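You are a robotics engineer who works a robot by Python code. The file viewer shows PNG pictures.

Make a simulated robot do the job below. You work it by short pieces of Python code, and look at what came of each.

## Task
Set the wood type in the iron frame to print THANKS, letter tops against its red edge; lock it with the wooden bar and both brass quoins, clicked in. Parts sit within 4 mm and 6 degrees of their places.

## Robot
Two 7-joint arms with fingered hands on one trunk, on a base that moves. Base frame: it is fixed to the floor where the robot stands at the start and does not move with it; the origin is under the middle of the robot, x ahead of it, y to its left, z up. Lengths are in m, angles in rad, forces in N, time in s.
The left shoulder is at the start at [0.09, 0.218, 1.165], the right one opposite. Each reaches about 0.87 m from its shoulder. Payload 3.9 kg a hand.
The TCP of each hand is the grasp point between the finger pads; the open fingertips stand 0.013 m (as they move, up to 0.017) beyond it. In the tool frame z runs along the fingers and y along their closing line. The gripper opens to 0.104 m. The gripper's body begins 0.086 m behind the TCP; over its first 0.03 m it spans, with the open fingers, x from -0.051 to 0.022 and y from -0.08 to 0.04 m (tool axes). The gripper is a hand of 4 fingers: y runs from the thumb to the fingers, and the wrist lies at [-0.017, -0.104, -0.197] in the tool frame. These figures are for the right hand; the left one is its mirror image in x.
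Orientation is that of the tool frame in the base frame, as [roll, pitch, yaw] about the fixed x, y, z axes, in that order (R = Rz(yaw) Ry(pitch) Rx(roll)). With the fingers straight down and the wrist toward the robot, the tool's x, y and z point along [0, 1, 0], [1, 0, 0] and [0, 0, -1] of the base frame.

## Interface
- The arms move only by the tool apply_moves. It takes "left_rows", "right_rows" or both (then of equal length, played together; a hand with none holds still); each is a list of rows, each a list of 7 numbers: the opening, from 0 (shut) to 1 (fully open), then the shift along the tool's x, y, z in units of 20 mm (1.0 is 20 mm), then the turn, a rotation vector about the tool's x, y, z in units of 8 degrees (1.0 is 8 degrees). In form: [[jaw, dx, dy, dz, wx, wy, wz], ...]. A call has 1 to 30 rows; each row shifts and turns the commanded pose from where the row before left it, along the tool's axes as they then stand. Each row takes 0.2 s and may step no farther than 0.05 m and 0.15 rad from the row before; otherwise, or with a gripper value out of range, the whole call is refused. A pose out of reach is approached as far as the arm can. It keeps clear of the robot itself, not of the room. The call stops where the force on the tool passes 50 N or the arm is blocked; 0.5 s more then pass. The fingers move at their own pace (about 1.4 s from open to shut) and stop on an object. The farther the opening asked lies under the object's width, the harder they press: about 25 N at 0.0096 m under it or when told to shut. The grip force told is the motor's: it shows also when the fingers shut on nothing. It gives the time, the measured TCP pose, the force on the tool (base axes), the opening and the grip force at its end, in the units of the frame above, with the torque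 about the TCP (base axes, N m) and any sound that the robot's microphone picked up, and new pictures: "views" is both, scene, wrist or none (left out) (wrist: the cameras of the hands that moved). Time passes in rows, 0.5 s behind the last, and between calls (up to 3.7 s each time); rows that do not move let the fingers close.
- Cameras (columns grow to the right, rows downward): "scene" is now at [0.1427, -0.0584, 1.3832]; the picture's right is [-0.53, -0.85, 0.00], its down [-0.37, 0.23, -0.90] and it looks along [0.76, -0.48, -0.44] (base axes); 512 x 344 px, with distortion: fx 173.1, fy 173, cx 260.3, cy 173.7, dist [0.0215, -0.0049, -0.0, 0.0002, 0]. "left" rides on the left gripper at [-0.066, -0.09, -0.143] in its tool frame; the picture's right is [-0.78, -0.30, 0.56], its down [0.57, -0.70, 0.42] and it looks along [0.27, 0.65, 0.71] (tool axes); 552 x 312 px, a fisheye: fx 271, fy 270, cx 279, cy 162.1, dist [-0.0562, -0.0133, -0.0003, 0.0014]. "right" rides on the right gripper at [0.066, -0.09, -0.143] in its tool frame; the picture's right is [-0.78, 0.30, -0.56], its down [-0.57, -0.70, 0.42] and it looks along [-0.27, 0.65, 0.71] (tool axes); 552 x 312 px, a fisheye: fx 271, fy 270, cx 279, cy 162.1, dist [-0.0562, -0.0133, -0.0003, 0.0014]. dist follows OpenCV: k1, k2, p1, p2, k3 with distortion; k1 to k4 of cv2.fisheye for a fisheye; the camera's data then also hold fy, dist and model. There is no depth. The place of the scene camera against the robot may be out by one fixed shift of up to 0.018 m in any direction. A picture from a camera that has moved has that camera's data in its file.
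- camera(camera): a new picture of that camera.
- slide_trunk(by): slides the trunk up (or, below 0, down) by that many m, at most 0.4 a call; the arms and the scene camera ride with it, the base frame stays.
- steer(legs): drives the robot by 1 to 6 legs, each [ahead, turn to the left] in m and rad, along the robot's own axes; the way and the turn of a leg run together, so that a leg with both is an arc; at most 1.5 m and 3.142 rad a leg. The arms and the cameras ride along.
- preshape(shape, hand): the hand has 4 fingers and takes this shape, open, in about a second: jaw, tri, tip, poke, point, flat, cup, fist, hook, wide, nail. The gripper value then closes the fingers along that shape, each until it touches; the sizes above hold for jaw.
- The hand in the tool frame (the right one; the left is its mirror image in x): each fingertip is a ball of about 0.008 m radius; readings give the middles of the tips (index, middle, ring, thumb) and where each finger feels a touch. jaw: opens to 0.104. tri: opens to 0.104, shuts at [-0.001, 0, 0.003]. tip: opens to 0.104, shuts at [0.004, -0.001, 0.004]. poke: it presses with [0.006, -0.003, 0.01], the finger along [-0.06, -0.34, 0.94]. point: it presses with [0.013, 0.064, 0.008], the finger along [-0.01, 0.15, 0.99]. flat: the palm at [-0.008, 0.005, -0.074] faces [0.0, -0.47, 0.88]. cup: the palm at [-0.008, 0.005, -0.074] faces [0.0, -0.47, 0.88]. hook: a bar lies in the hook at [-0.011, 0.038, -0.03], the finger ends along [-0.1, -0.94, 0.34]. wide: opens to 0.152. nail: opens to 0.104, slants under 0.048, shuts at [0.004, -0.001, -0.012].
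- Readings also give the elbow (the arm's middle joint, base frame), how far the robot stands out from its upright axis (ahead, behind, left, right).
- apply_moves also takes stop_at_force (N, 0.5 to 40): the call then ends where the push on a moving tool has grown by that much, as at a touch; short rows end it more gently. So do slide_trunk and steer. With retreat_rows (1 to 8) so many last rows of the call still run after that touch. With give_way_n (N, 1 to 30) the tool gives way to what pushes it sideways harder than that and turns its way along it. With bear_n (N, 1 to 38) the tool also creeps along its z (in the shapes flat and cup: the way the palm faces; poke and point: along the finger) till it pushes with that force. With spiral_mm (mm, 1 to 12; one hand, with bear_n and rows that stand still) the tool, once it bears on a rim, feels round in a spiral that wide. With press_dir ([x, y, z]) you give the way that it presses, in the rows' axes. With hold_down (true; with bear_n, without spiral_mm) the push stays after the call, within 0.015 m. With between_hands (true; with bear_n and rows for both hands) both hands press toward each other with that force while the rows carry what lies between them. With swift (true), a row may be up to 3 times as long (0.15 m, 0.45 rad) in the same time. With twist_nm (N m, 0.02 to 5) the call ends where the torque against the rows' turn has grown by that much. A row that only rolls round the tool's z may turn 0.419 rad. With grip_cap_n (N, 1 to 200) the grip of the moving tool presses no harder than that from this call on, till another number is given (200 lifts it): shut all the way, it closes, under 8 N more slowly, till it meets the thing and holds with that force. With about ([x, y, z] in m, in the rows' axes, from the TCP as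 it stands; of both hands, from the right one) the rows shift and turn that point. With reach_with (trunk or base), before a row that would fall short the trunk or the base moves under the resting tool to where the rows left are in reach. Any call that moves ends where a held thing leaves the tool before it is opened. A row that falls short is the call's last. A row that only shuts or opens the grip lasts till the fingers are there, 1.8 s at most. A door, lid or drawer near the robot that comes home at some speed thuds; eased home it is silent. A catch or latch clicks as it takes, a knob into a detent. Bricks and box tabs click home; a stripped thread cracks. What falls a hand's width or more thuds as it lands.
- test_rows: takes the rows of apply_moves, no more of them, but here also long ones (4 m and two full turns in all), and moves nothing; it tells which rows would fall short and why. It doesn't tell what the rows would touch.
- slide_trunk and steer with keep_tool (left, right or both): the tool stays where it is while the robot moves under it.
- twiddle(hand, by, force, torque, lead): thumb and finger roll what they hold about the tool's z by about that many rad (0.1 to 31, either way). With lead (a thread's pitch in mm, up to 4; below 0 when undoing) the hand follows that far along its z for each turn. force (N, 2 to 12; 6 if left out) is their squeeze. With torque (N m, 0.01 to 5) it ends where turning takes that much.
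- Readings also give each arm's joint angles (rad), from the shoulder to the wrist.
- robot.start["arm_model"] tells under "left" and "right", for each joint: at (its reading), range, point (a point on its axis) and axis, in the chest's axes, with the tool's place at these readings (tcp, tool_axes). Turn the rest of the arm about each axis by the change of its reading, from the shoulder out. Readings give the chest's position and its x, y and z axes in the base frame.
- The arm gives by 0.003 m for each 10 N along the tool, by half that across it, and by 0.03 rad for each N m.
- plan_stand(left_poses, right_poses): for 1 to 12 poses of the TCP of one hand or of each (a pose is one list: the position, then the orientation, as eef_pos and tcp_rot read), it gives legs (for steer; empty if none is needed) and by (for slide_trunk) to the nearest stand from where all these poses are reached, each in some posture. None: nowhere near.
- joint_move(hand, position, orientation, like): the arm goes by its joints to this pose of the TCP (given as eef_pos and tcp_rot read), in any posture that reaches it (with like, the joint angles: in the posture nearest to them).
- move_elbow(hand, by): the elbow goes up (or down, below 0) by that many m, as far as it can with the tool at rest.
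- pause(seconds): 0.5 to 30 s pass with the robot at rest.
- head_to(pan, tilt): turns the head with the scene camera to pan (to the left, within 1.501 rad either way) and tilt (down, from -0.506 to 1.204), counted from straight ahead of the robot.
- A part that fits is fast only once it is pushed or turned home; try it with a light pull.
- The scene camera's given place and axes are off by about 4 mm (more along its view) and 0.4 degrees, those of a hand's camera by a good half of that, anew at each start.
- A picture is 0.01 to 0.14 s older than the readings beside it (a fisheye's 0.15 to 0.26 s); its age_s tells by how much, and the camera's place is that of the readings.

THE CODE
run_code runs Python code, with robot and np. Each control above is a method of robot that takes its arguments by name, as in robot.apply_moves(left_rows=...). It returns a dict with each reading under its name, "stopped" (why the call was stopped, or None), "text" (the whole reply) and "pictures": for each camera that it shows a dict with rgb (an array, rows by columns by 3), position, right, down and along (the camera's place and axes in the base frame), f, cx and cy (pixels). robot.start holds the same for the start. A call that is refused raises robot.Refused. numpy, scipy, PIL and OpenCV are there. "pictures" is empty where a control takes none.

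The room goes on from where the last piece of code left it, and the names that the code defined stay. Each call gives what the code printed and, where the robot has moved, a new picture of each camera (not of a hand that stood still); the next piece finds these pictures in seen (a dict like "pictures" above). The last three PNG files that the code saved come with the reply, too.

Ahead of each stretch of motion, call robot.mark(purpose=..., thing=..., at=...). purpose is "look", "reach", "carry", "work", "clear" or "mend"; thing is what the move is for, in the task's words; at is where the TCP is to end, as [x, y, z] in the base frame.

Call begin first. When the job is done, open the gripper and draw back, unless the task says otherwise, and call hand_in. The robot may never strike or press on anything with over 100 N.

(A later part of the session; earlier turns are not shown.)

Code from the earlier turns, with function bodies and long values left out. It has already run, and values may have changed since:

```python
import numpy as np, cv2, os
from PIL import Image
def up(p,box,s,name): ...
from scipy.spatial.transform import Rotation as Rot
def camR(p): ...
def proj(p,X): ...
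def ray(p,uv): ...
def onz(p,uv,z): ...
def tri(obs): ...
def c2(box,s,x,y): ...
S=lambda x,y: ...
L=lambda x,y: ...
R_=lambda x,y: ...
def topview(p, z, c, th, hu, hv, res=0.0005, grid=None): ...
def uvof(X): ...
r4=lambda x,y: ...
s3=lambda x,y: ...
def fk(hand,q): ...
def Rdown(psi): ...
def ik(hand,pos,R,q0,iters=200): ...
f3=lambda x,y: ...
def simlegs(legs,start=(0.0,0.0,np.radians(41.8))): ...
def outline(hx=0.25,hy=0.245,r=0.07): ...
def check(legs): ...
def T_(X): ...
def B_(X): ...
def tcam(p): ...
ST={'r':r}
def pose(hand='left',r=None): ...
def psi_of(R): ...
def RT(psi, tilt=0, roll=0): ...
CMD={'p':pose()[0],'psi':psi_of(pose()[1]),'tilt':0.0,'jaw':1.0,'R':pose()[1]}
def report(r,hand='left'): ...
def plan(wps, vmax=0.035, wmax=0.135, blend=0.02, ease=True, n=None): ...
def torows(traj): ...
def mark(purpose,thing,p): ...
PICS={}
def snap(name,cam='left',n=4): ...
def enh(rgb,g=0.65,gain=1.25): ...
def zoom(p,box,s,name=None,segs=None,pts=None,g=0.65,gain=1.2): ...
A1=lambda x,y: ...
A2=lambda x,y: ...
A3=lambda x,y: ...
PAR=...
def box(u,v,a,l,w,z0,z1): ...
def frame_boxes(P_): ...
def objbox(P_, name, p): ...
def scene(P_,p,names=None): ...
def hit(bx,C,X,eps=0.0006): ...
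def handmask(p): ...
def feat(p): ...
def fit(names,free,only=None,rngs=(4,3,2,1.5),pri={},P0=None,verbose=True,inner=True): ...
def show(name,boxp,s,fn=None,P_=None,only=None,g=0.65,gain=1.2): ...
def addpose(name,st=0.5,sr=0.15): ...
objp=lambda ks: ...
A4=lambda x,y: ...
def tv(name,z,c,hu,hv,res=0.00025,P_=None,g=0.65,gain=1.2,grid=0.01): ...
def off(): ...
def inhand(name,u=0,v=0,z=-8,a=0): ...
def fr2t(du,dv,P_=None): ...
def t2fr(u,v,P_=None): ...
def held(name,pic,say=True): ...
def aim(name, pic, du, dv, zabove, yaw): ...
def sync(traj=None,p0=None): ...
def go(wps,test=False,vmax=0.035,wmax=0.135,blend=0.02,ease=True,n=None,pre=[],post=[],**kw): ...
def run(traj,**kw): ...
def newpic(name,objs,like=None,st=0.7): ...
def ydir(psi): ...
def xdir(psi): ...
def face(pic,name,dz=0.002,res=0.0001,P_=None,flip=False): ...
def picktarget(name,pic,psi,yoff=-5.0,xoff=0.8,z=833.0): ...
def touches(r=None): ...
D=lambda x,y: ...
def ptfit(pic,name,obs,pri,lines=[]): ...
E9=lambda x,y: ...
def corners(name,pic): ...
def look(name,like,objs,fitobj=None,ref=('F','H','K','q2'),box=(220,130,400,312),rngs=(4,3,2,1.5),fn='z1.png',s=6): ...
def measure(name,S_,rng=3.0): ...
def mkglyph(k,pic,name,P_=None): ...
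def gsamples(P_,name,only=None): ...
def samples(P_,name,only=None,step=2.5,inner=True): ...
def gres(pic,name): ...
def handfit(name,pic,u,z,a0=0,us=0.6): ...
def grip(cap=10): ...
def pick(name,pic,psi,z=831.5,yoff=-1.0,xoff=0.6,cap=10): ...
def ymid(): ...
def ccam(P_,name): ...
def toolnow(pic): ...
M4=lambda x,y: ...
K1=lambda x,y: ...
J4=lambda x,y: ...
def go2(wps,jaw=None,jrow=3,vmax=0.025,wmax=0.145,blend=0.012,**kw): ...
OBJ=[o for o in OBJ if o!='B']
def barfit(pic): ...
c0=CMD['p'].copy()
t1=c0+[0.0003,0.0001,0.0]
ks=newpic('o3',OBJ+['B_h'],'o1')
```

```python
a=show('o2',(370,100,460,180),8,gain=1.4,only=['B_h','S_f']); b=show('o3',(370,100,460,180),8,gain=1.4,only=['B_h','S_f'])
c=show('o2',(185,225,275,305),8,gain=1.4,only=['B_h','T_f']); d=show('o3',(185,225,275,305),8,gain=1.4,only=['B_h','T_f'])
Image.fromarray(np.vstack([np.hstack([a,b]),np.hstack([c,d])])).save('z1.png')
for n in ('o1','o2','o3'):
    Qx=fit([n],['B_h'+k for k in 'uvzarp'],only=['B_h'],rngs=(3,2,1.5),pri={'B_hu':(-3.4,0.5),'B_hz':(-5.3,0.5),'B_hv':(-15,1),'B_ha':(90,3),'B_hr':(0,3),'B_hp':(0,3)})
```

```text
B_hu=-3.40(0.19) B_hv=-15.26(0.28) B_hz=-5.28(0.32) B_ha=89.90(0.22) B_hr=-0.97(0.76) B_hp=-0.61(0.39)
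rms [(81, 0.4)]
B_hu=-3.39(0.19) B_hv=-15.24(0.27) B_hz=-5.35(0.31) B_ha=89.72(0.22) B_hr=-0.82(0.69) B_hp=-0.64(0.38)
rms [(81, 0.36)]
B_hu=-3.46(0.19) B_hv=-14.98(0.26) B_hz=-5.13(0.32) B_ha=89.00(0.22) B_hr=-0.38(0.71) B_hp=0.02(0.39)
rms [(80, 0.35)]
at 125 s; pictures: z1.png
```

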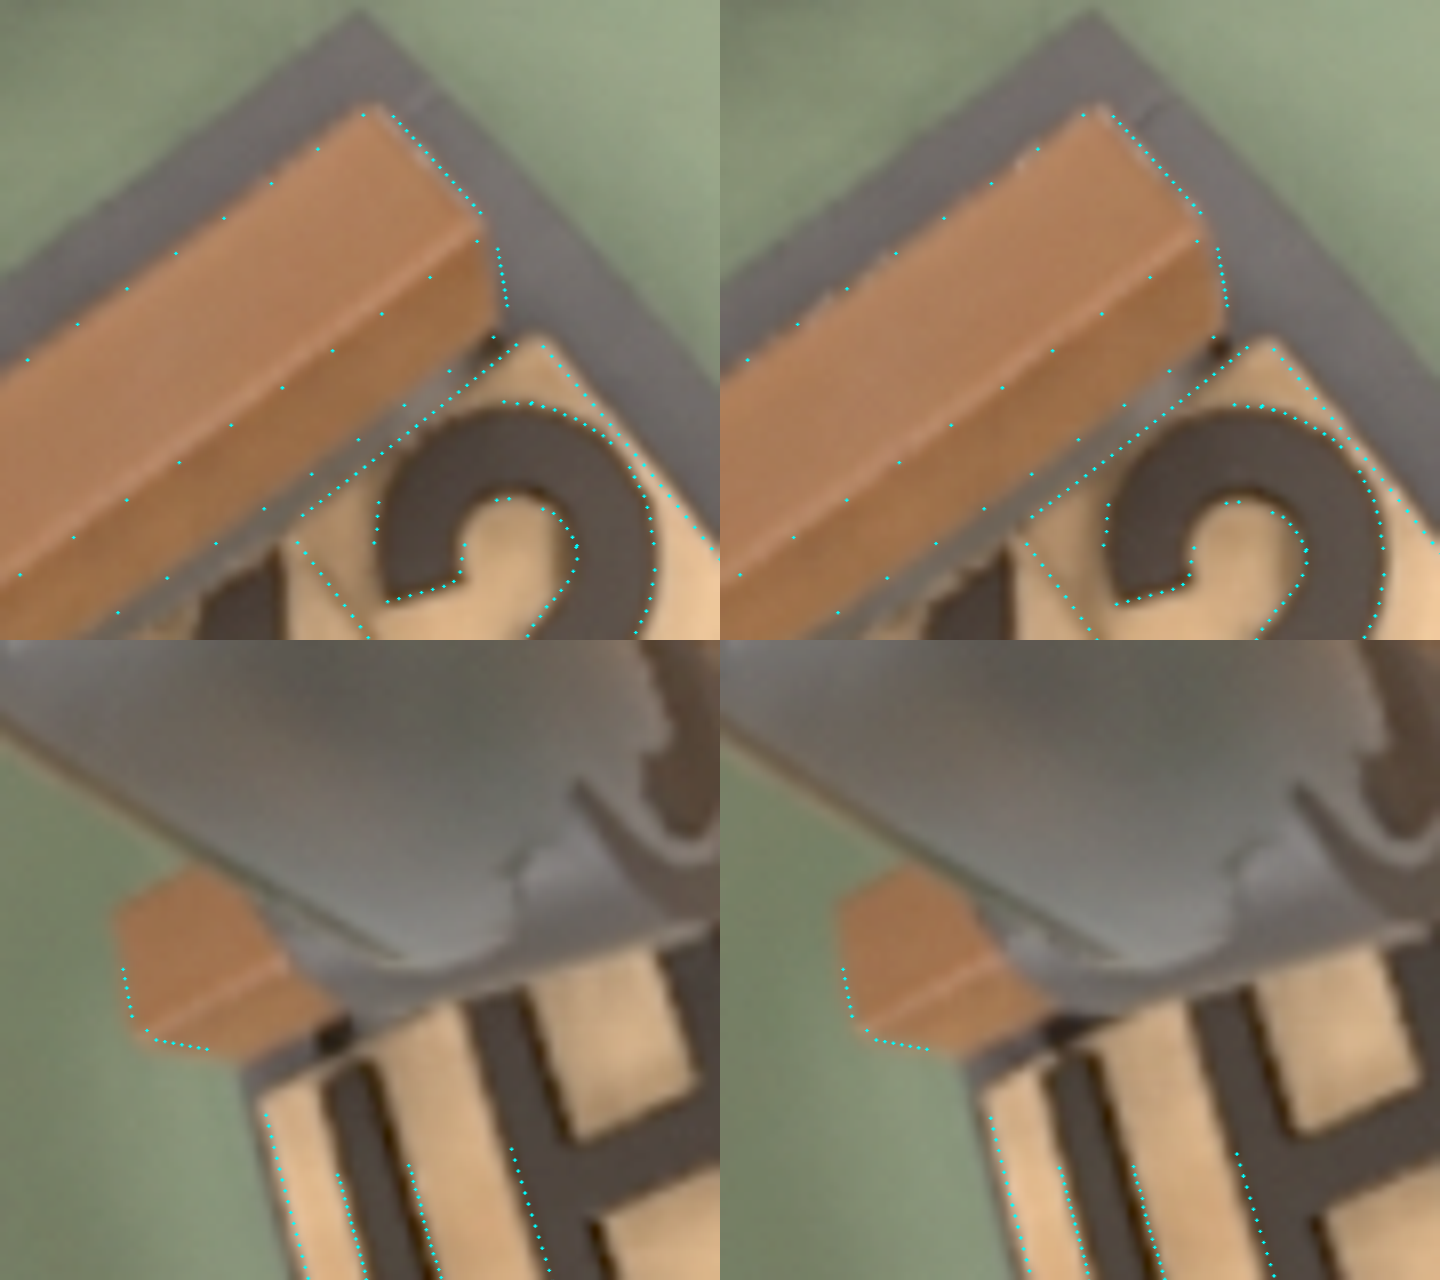

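```python
c0=CMD['p'].copy(); ps_=CMD['psi']
r=run([[*(c0+[0.0010,-0.0003,0.0002]),ps_,0,0],[*(c0+[0.0010,-0.0003,-0.0008]),ps_,0,0],[*(c0+[0.0010,-0.0003,-0.0016]),ps_,0,0]],stop_at_force=2.0)
ks=newpic('o4',OBJ+['B_h'],'o1')
PAR.update(fit(['o4'],ks,only=['F','S_f','K_f','N_f','q2','A_f','H_f'],rngs=(4,3,2,1.5)))
barfit('o4')
b=show('o4',(370,100,460,180),8,gain=1.4,only=['B_h','S_f']); d=show('o4',(185,225,275,305),8,gain=1.4,only=['B_h','T_f'])
Image.fromarray(np.hstack([d,b])).save('z1.png')
```

```text
t=126.1 stop=stopped in row 3 (left hand): the force on the tool changed by as much as was asked; the commanded pose now lies on the row's line, as far along as the tool got p=[0.8148 0.3551 0.8551] psi=0.82 z_ax=[ 0.0006 -0.001  -1.    ] F=[ 0.3 -0.3  0. ] Tq=[-0.03  0.02  0.03] w=0.0099 gf=10.3
    left_fingertips: [[-0.0087, 0.0098, 0.0044], [0.0105, 0.0106, 0.0039], [0.0295, -0.0037, -0.0645], [0.0016, -0.0173, 0.003]]
    left_touch: [[-0.0075, 0.0037, 0.0041], [0.0109, 0.0054, 0.0034], -, [0.0001, -0.0119, 0.0034]]
    left joints allow a turn about the tool's z of: [1.222, -1.745]
    stopped in row 3 (left hand): the force on the tool changed by as much as was asked; the commanded pose now lies on the row's line, as far along as the tool got
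o4:x=-0.87(0.04) o4:y=0.19(0.03) o4:z=-0.24(0.08) o4:rx=0.02(0.04) o4:ry=0.09(0.07) o4:rz=0.11(0.02)
rms [(714, 0.7)]
B_hu=-3.60(0.23) B_hv=-14.96(0.29) B_hz=-5.21(0.39) B_ha=88.72(0.25) B_hr=-0.13(0.73) B_hp=0.06(0.43)
rms [(79, 0.35)]
held B_h: frame du=61.0 dv=0.4 bottom above floor=22.2 yaw=89.1
(-1, 1, -1) [ 51.9 -97.5] 22.5
(1, 1, -1) [54.8 98.4] 22.0
(-1, -1, -1) [ 67.2 -97.8] 22.5
(1, -1, -1) [70.1 98.2] 22.0
at 126 s; pictures: scene, z1.png
```

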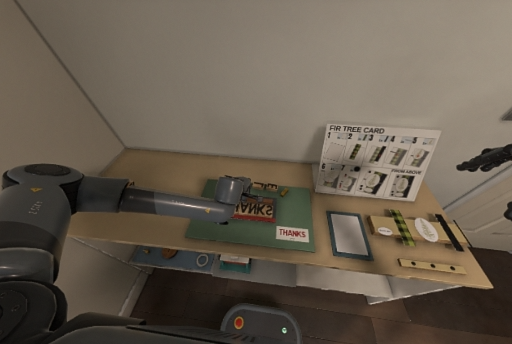

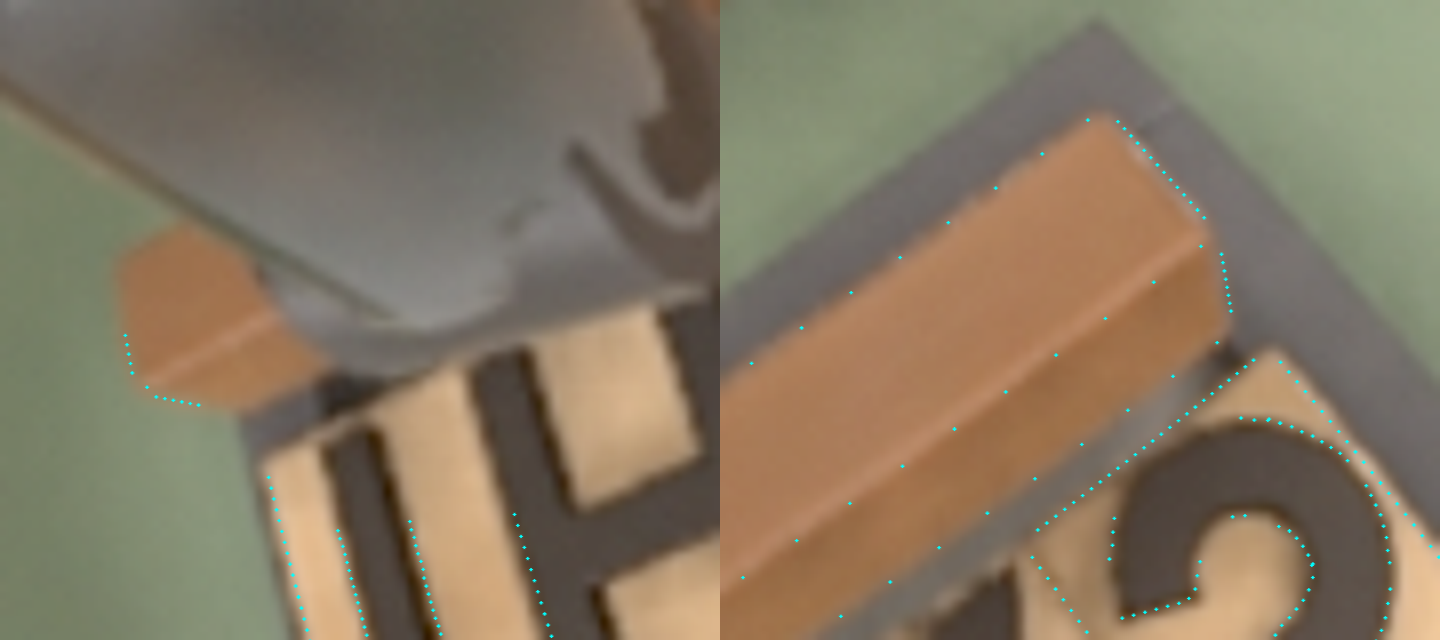

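```python
c0=CMD['p'].copy(); mark('clear','wooden bar',c0+[0,0,0.02])
r=run([[*c0,CMD['psi'],0.28,0]])
u_,v_=fr2t(60.,0.3); PAR.update(B_fu=u_,B_fv=v_,B_fa=90.); OBJ=OBJ+['B_f']
look('o5','o4',OBJ,['B_f'],ref=('F','S_f','K_f','N_f','q2','A_f','H_f'),rngs=(4,3,2,1.5),box=(130,60,480,312),s=5)
```

```text
t=127.6 stop=None p=[0.8146 0.355  0.8551] psi=0.82 z_ax=[ 0.0006 -0.001  -1.    ] F=[-0.3  0.4  0.7] Tq=[0.   0.01 0.03] w=0.031 gf=0.1
    left_mean force: [0.25, -0.07, 0.47]
    left_fingertips: [[-0.0092, 0.0218, 0.0042], [0.0109, 0.0222, 0.0047], [0.0301, -0.0068, -0.0539], [-0.0001, -0.0271, 0.0032]]
    left_touch: [-, -, -, [-0.0044, -0.0305, 0.0133]]
    left joints allow a turn about the tool's z of: [1.222, -1.745]
o5:x=-0.81(0.05) o5:y=0.28(0.03) o5:z=-0.28(0.08) o5:rx=0.04(0.04) o5:ry=0.11(0.07) o5:rz=0.13(0.02)
rms [(730, 0.68)]
B_fu=813.20(0.13) B_fv=339.42(0.13) B_fa=87.17(0.16)
rms [(45, 0.49)]
B_f [63.42 -0.17] 86.8
at 128 s; pictures: scene, left, z1.png
```

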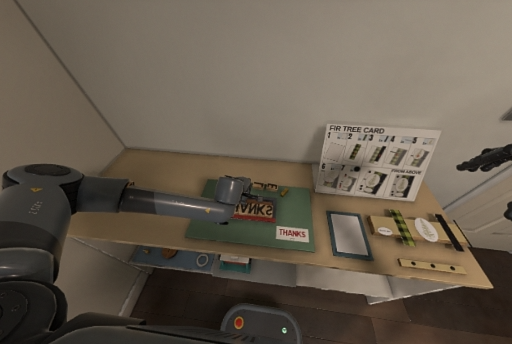

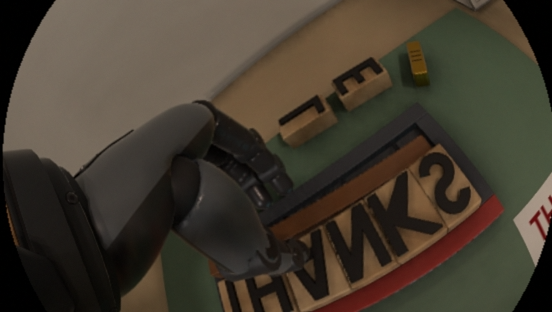

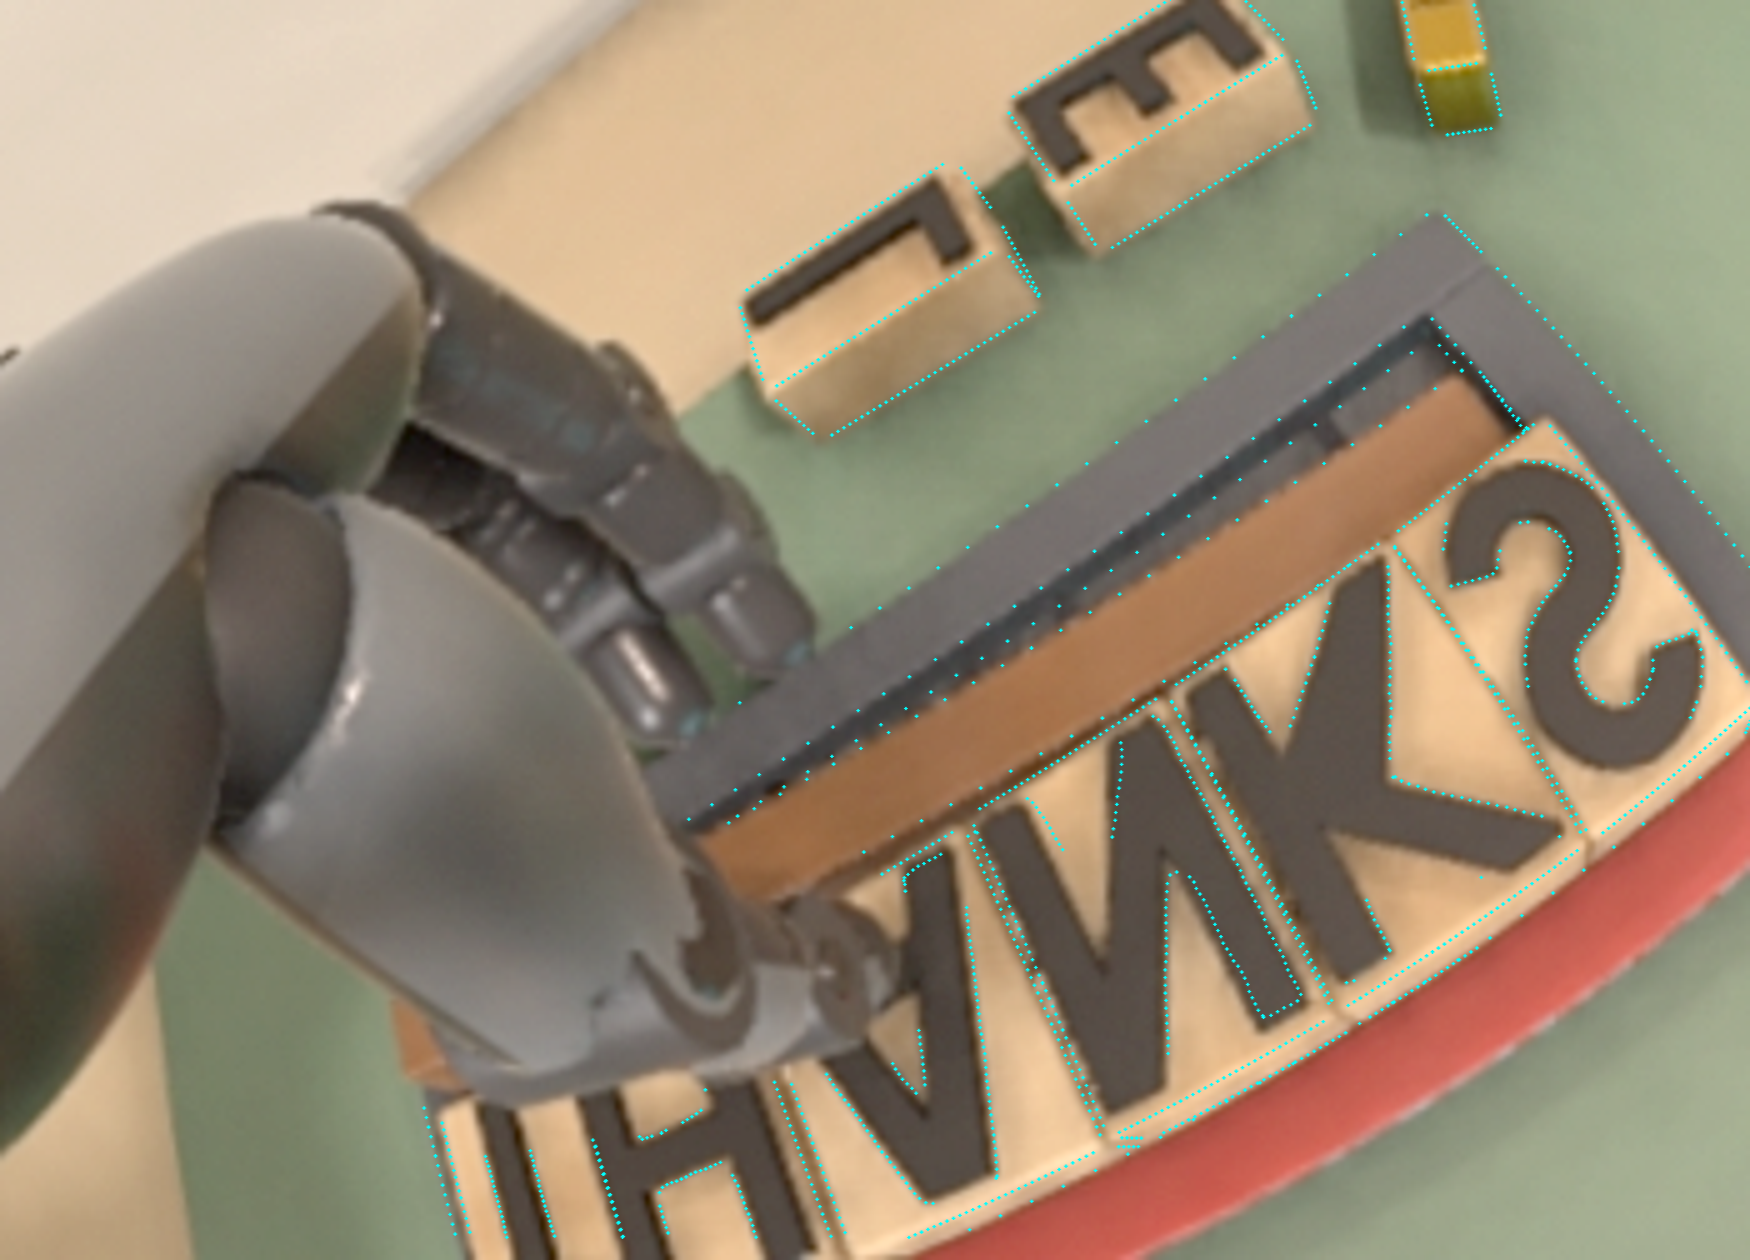

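```python
_ob=objbox
def objbox(P_,name,p):
    c,R,h=_ob(P_,name,p)
    if not name.partition('_')[2].startswith('h') and name+'r' in P_:
        R=R@Rot.from_euler('xy',[P_[name+'r'],P_[name+'p']],degrees=True).as_matrix()
    return c,R,h
PAR.update(B_fz=0.,B_fr=0.,B_fp=0.)
a=zoom(PICS['o5'],(370,105,460,185),8,gain=1.5); b=zoom(PICS['o5'],(190,235,250,295),10,gain=1.5)
im=np.zeros((640,1320,3),np.uint8); im[:600,:600]=b; im[:,600:]=a; Image.fromarray(im).save('z1.png')
s=snap('s1','scene'); zoom(s,(200,165,310,235),10,'z2.png')
s=snap('r1','right'); zoom(s,(0,20,130,170),7,'z3.png')
```

```text
at 128 s; pictures: z1.png, z2.png, z3.png
```

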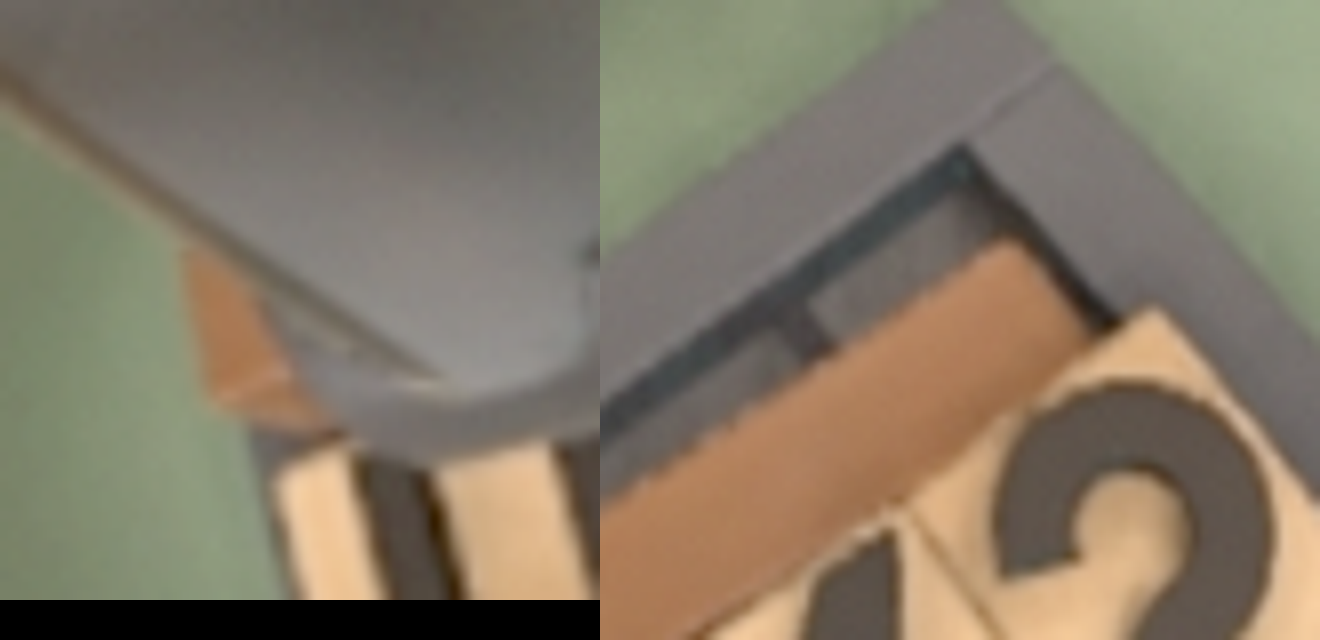

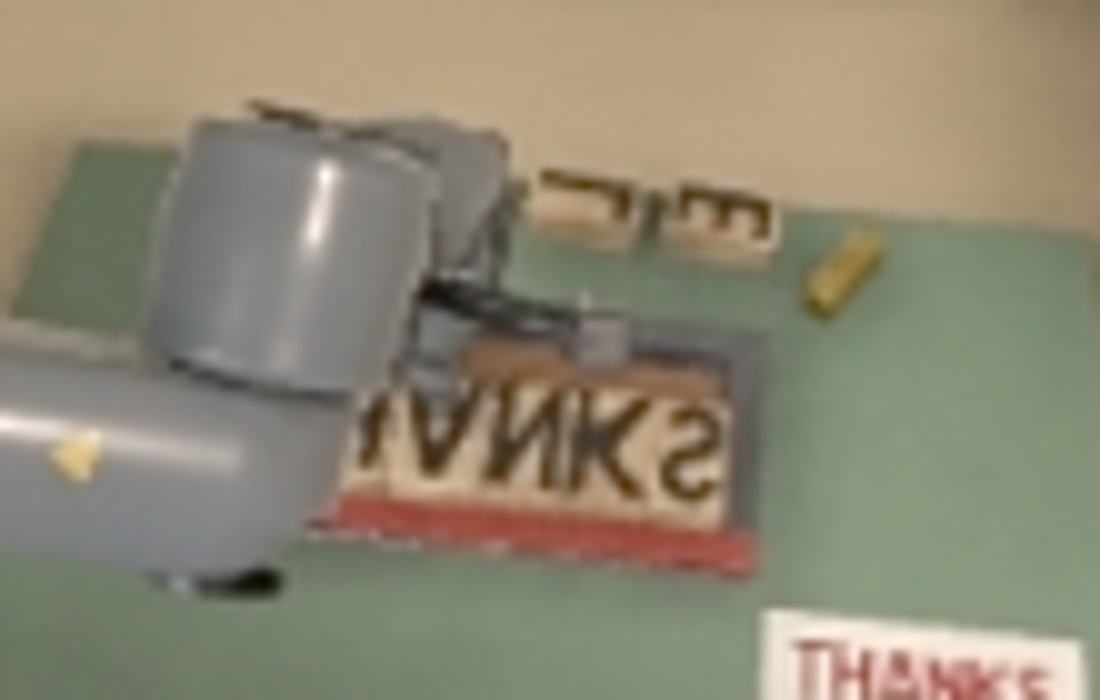

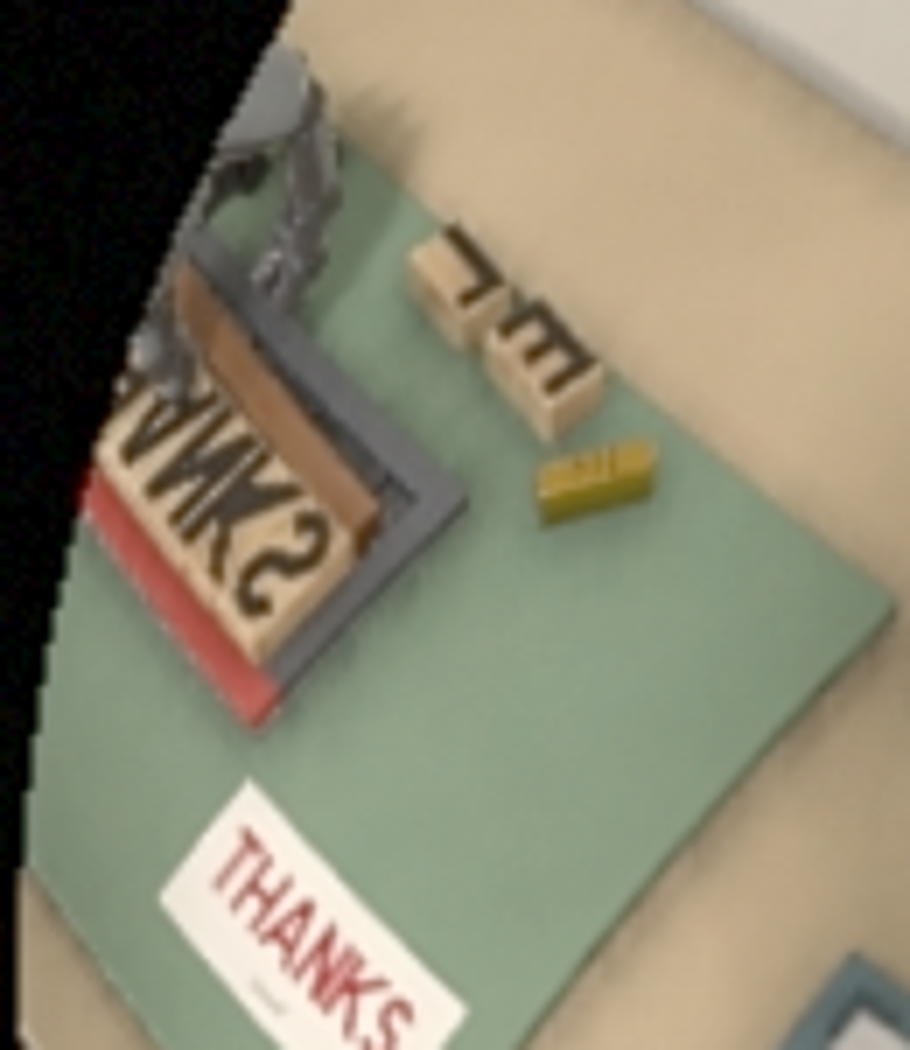

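```python
Rr=lambda x,y:c2((370,105),8,x-600,y); Ll=lambda x,y:c2((190,235),10,x,y); Oo=lambda x,y:c2((130,60),5,x,y)
def wcorners(name):
    c,R,h=objbox(PAR,name,None)
    for s in ((-1,1,-1),(1,1,-1),(-1,-1,-1),(1,-1,-1)):
        X=(c+R@(np.array(s)*h))*1e3; print(s,t2fr(X[0],X[1]).round(1),round(X[2]-PAR['zb'],1))
PAR.update(B_fz=3.7,B_fp=-2.2,B_fa=89.,B_fv=342.)
ptfit('o5','B_f',[((-1,-1,1),Rr(1010,236)),((1,1,1),Ll(210,402))],{'B_fr':(0,4),'B_fz':(3,4)},
  lines=[((-1,-1,1),(-1,1,1),Rr(1092,330)),((1,-1,1),(1,1,1),Ll(183,270)),((1,1,1),(1,1,-1),Ll(270,426)),((-1,1,1),(1,1,1),Ll(280,372)),
   ((-1,-1,1),(1,-1,1),Rr(610,500)),((-1,-1,1),(1,-1,1),Oo(720,830)),((-1,-1,1),(1,-1,1),Oo(1000,672)),((-1,1,1),(1,1,1),Oo(800,893)),((-1,1,1),(1,1,1),Oo(1050,752))])
wcorners('B_f')
show('o5',(180,90,470,312),5,'z1.png',gain=1.5,only=['B_f'])
```

```text
{'B_fu': 809.5, 'B_fv': 342.9, 'B_fz': 6.2, 'B_fa': 88.2, 'B_fr': 1.6, 'B_fp': -1.7} [ 1.2  0.1 -0.4  1.4 -0.6  0.5  0.3  1.4  1.5 -0.6 -1.8 -1.5 -0.   0.4  0.8]
(-1, 1, -1) [ 48.3 -94. ] 3.5
(1, 1, -1) [ 55.7 101.7] 9.3
(-1, -1, -1) [ 63.5 -94.6] 3.1
(1, -1, -1) [ 70.9 101.2] 8.9
at 128 s; pictures: z1.png
```

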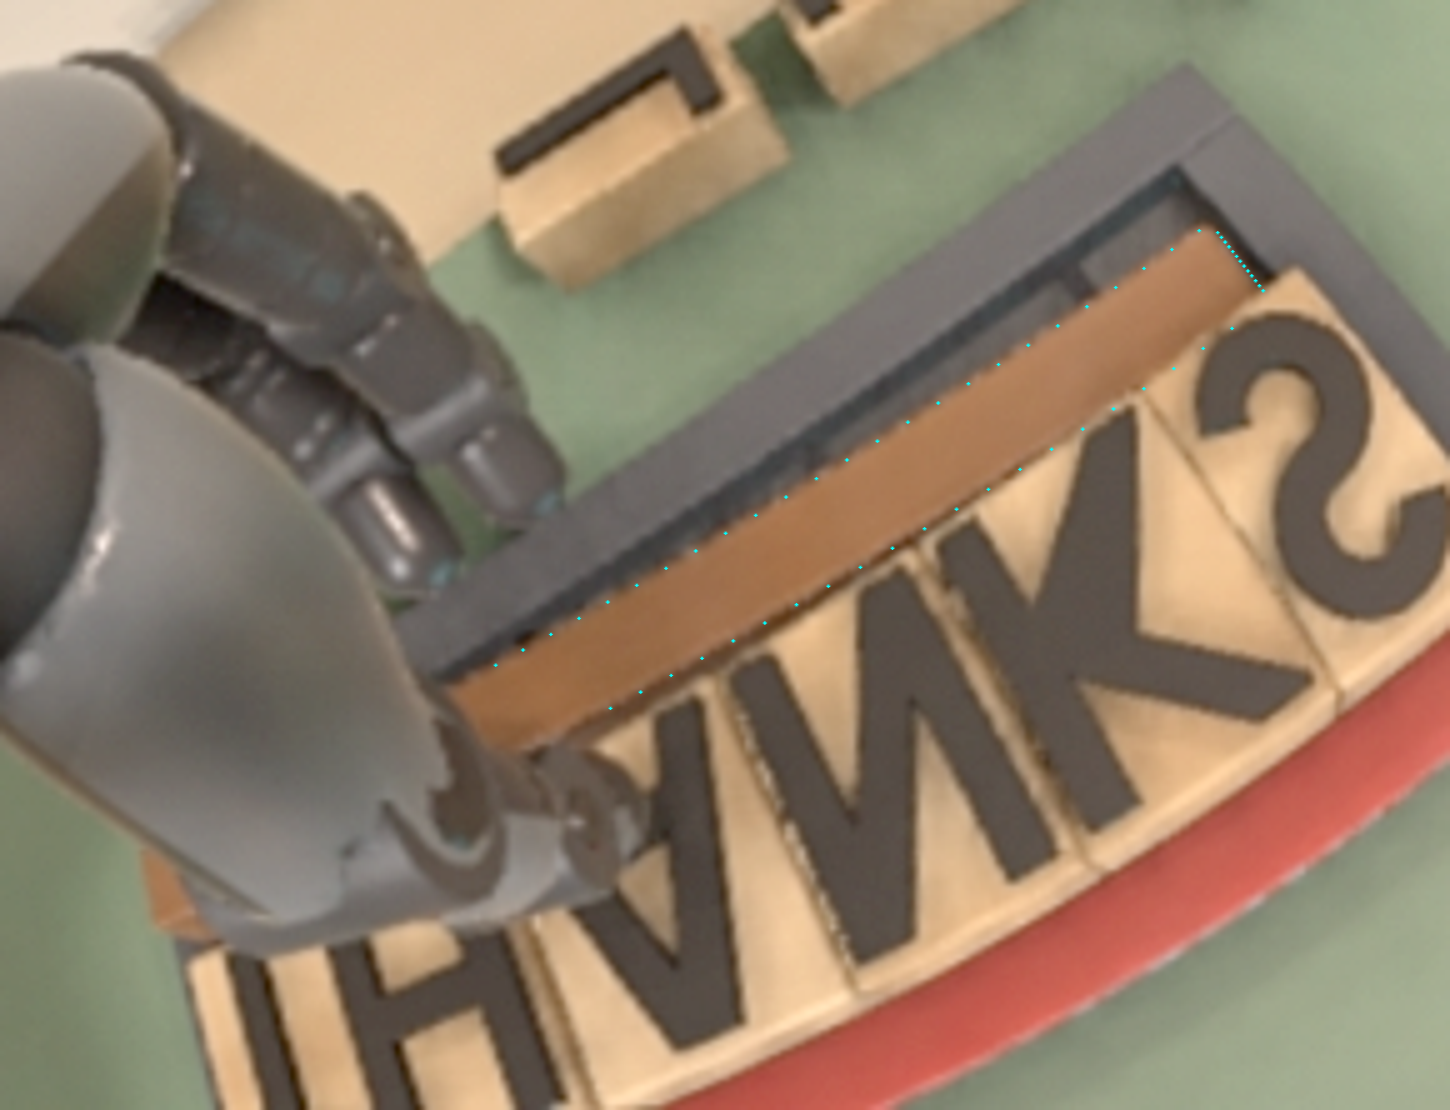

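```python
PAR.update(B_fz=3.8,B_fp=-2.2,B_fr=0.,B_fu=811.0,B_fv=343.3)
c0=CMD['p'].copy(); mark('mend','wooden bar',(0.836,0.483,0.841))
r=go2([(c0[0],c0[1],0.878,CMD['psi']),(0.836,0.484,0.880,-86),(0.836,0.484,0.868,-90)],vmax=0.022,wmax=0.145,blend=0.010)
r=robot.preshape(shape='tip',hand='left'); report(r); CMD['jaw']=1.0
ks=newpic('p1',OBJ)
PAR.update(fit(['p1'],ks,only=['F','T_f','H_f','A_f','N_f','K_f','S_f'],rngs=(4,3,2,1.5)))
show('p1',(0,0,552,312),3,'z1.png',gain=1.4)
```

```text
t=131.1 stop=None p=[0.8364 0.4867 0.8673] psi=-89.65 z_ax=[-0.003  -0.0006 -1.    ] F=[ 0.2  0.4 -0.3] Tq=[0. 0. 0.] w=0.0288 gf=0.1
    left_fingertips: [[-0.0092, 0.0218, 0.0042], [0.0109, 0.0222, 0.0047], [0.0301, -0.0068, -0.0539], [-0.0001, -0.0231, 0.0026]]
    left joints allow a turn about the tool's z of: [6.283, -3.665]
t=132.0 stop=None p=[0.8367 0.4864 0.8673] psi=-89.54 z_ax=[-0.001  -0.0006 -1.    ] F=[-0.5 -0.2 -0.6] Tq=[ 0.01 -0.   -0.01] w=0.0928 gf=0.1
    left_fingertips: [[-0.0122, 0.0568, 0.0023], [0.012, -0.0033, -0.0404], [0.0301, -0.0068, -0.0539], [-0.0006, -0.0597, 0.0024]]
p1:x=0.99(0.13) p1:y=0.42(0.23) p1:z=0.35(0.34) p1:rx=-0.10(0.05) p1:ry=0.13(0.09) p1:rz=-0.02(0.04)
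rms [(705, 0.57)]
at 132 s; pictures: scene, left, z1.png
```

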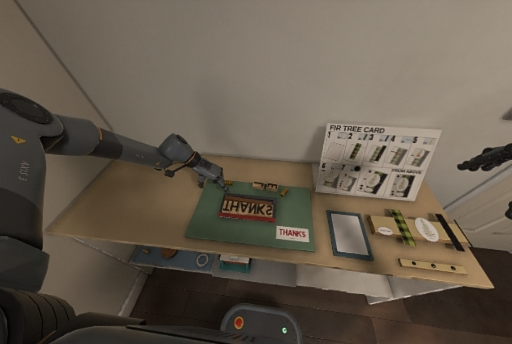

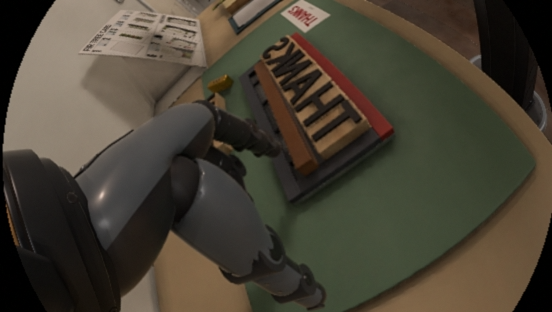

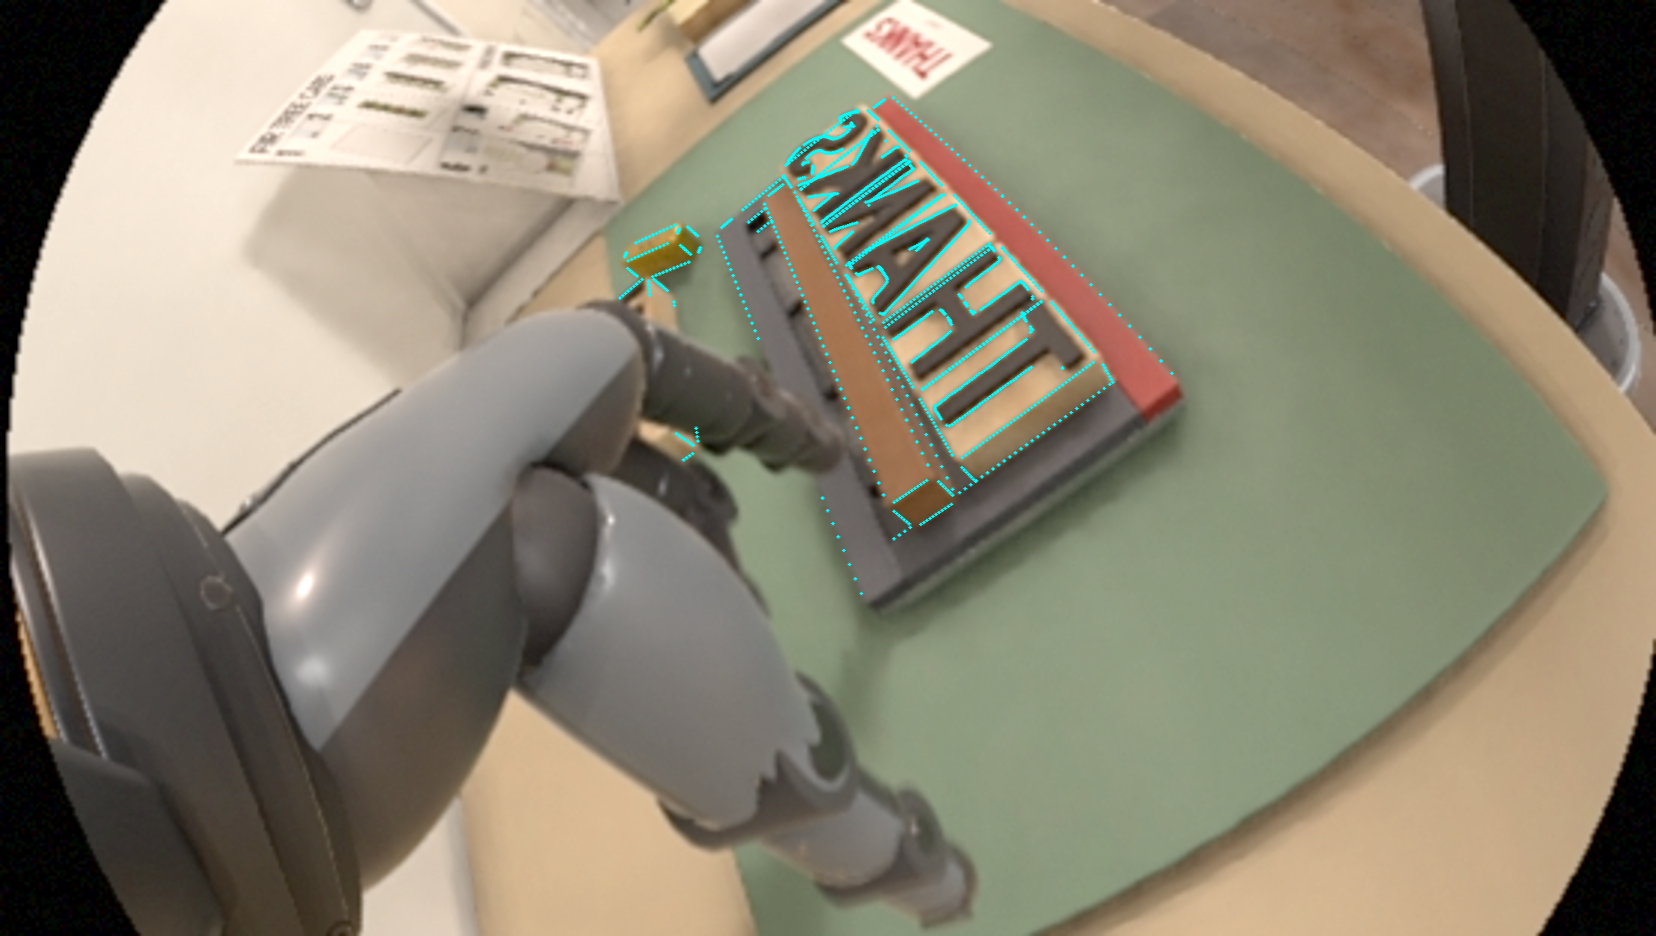

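```python
PAR.update(fit(['p1','o5'],['B_f'+k for k in 'uvzarp'],only=['B_f'],rngs=(3,2,1.5))); wcorners('B_f')
c,R,h=objbox(PAR,'B_f',None); corner=c+R@(np.array([1,-1,0.3])*h); print(corner)
tip=corner[:2]+np.array([0.0095,0.0075]); ztip=(PAR['zb']+18.3)/1e3
# index at opening 0.55 is expected near tool (-0.0095,0.036,0.004)
tcp=np.r_[tip,ztip+0.004]-xdir(-90)*(-0.0095)-ydir(-90)*0.036
o=toolnow('p1')[0]-CMD['p']; print(tcp,o)
tc=tcp-o*0.7
r=go2([(tc[0],tc[1],0.858,-90)],jaw=0.55,jrow=0,vmax=0.005)
r=robot.apply_moves(left_rows=[[0.55,0,0,0,0,0,0]]) if abs(r['left_grip_width']-0.055)>0.008 else r; report(r)
ks=newpic('p2',OBJ,'p1')
PAR.update(fit(['p2'],ks,only=['F','T_f','H_f','A_f','N_f','K_f','S_f'],rngs=(4,3,2,1.5)))
def tipat(pic,i=0):
    tp,tR=toolnow(pic); X=(tp+tR@np.array(ST['r']['left_fingertips'][i]))*1e3; f=t2fr(X[0],X[1]); return np.r_[f,X[2]-PAR['zb']]
print('index',tipat('p2'))
show('p2',(200,60,420,260),5,'z1.png',gain=1.4,only=['B_f','F'])
```

```text
B_fu=810.49(0.14) B_fv=342.90(0.15) B_fz=5.06(0.26) B_fa=87.80(0.09) B_fr=1.89(0.82) B_fp=-1.10(0.10)
rms [(107, 0.42), (47, 0.43)]
(-1, 1, -1) [ 48.6 -94.1] 3.4
(1, 1, -1) [ 57.2 101.7] 7.2
(-1, -1, -1) [ 63.8 -94.7] 2.9
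(1, -1, -1) [ 72.4 101. ] 6.7
[0.8219 0.4405 0.8354]
[0.8409 0.484  0.8414] [ 0.0013  0.0039 -0.0003]
t=135.8 stop=None p=[0.8401 0.4837 0.8569] psi=-89.54 z_ax=[-0.003  -0.0006 -1.    ] F=[ 0.   0.1 -0.6] Tq=[-0.01  0.03 -0.05] w=0.053 gf=0.1
    left_fingertips: [[-0.0099, 0.0326, 0.0041], [0.011, -0.0033, -0.0464], [0.0297, -0.0074, -0.0552], [0.0008, -0.0348, 0.0025]]
    left joints allow a turn about the tool's z of: [6.283, -3.491]
t=135.8 stop=None p=[0.8401 0.4837 0.8569] psi=-89.54 z_ax=[-0.003  -0.0006 -1.    ] F=[ 0.   0.1 -0.6] Tq=[-0.01  0.03 -0.05] w=0.053 gf=0.1
    left_fingertips: [[-0.0099, 0.0326, 0.0041], [0.011, -0.0033, -0.0464], [0.0297, -0.0074, -0.0552], [0.0008, -0.0348, 0.0025]]
    left joints allow a turn about the tool's z of: [6.283, -3.491]
p2:x=0.33(0.12) p2:y=0.72(0.23) p2:z=0.63(0.32) p2:rx=-0.21(0.05) p2:ry=0.04(0.09) p2:rz=0.00(0.04)
rms [(709, 0.59)]
index [ 81.9857 113.0541  34.4277]
at 136 s; pictures: scene, left, z1.png
```

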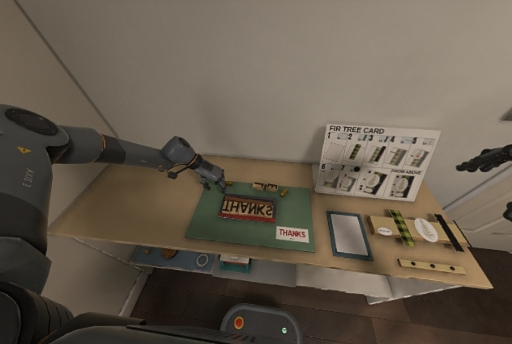

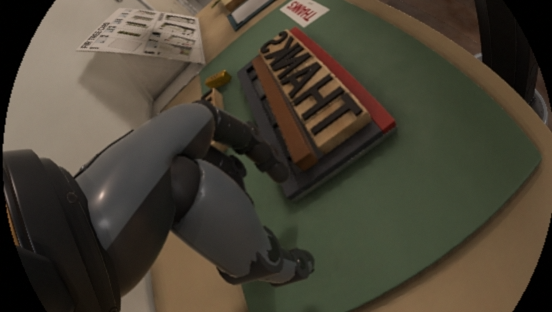

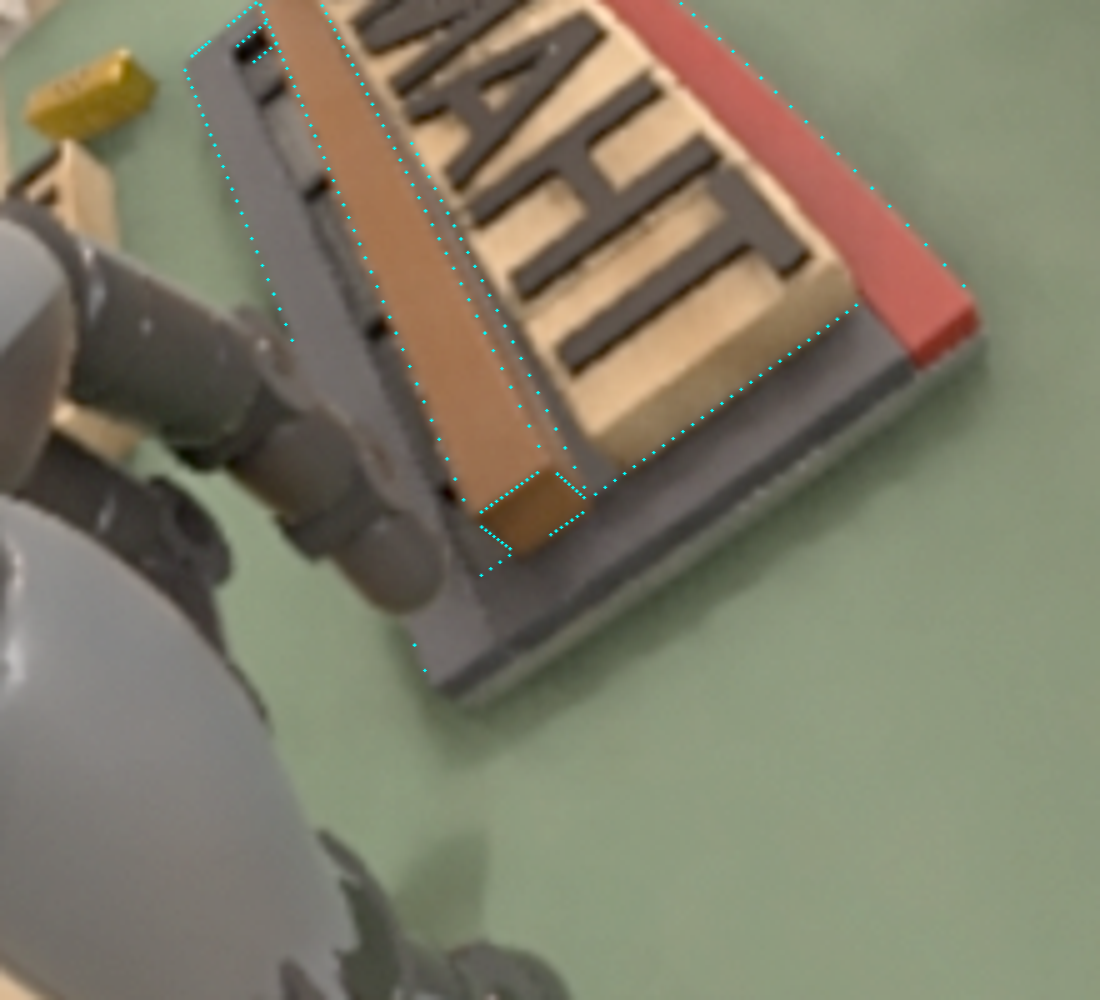

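```python
t0=tipat('p2'); c0=CMD['p'].copy()
wp=lambda du,dv,z:(*(c0+(np.array([du,dv,z])-t0)/1e3),-90,0.55)
r=go([wp(82,109.5,18.3),wp(71.5,103.2,18.0)],vmax=0.003,blend=0.003,stop_at_force=2.0)
ks=newpic('p3',OBJ,'p2')
PAR.update(fit(['p3'],ks,only=['F','T_f','H_f','A_f','N_f','K_f','S_f'],rngs=(4,3,2,1.5))); print('index',tipat('p3'))
u_,v_=fr2t(58.5,1.); PAR.update(B_fu=u_,B_fv=v_,B_fa=90.,B_fz=0.,B_fr=0.,B_fp=0.)
show('p3',(200,50,420,260),6,'z1.png',gain=1.4,only=['B_f'])
```

```text
t=138.9 stop=stopped in row 12 (left hand): the force on the tool changed by as much as was asked; the commanded pose now lies on the row's line, as far along as the tool got p=[0.832  0.4732 0.8412] psi=-89.60 z_ax=[ 0.002  -0.0006 -1.    ] F=[1.1 0.1 0.3] Tq=[-0.01  0.01  0.03] w=0.0555 gf=0.0
    left_fingertips: [[-0.0108, 0.035, 0.0038], [0.0112, -0.0036, -0.0458], [0.0296, -0.0067, -0.0542], [-0.0006, -0.0376, 0.0032]]
    left_touch: [[-0.0172, 0.0376, -0.0004], -, -, -]
    left joints allow a turn about the tool's z of: [6.283, -3.665]
    stopped in row 12 (left hand): the force on the tool changed by as much as was asked; the commanded pose now lies on the row's line, as far along as the tool got
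p3:x=1.55(0.08) p3:y=0.02(0.20) p3:z=-0.99(0.25) p3:rx=-0.09(0.05) p3:ry=0.12(0.08) p3:rz=-0.16(0.04)
rms [(783, 0.62)]
index [72.6841 99.9625 17.7676]
at 139 s; pictures: scene, left, z1.png
```

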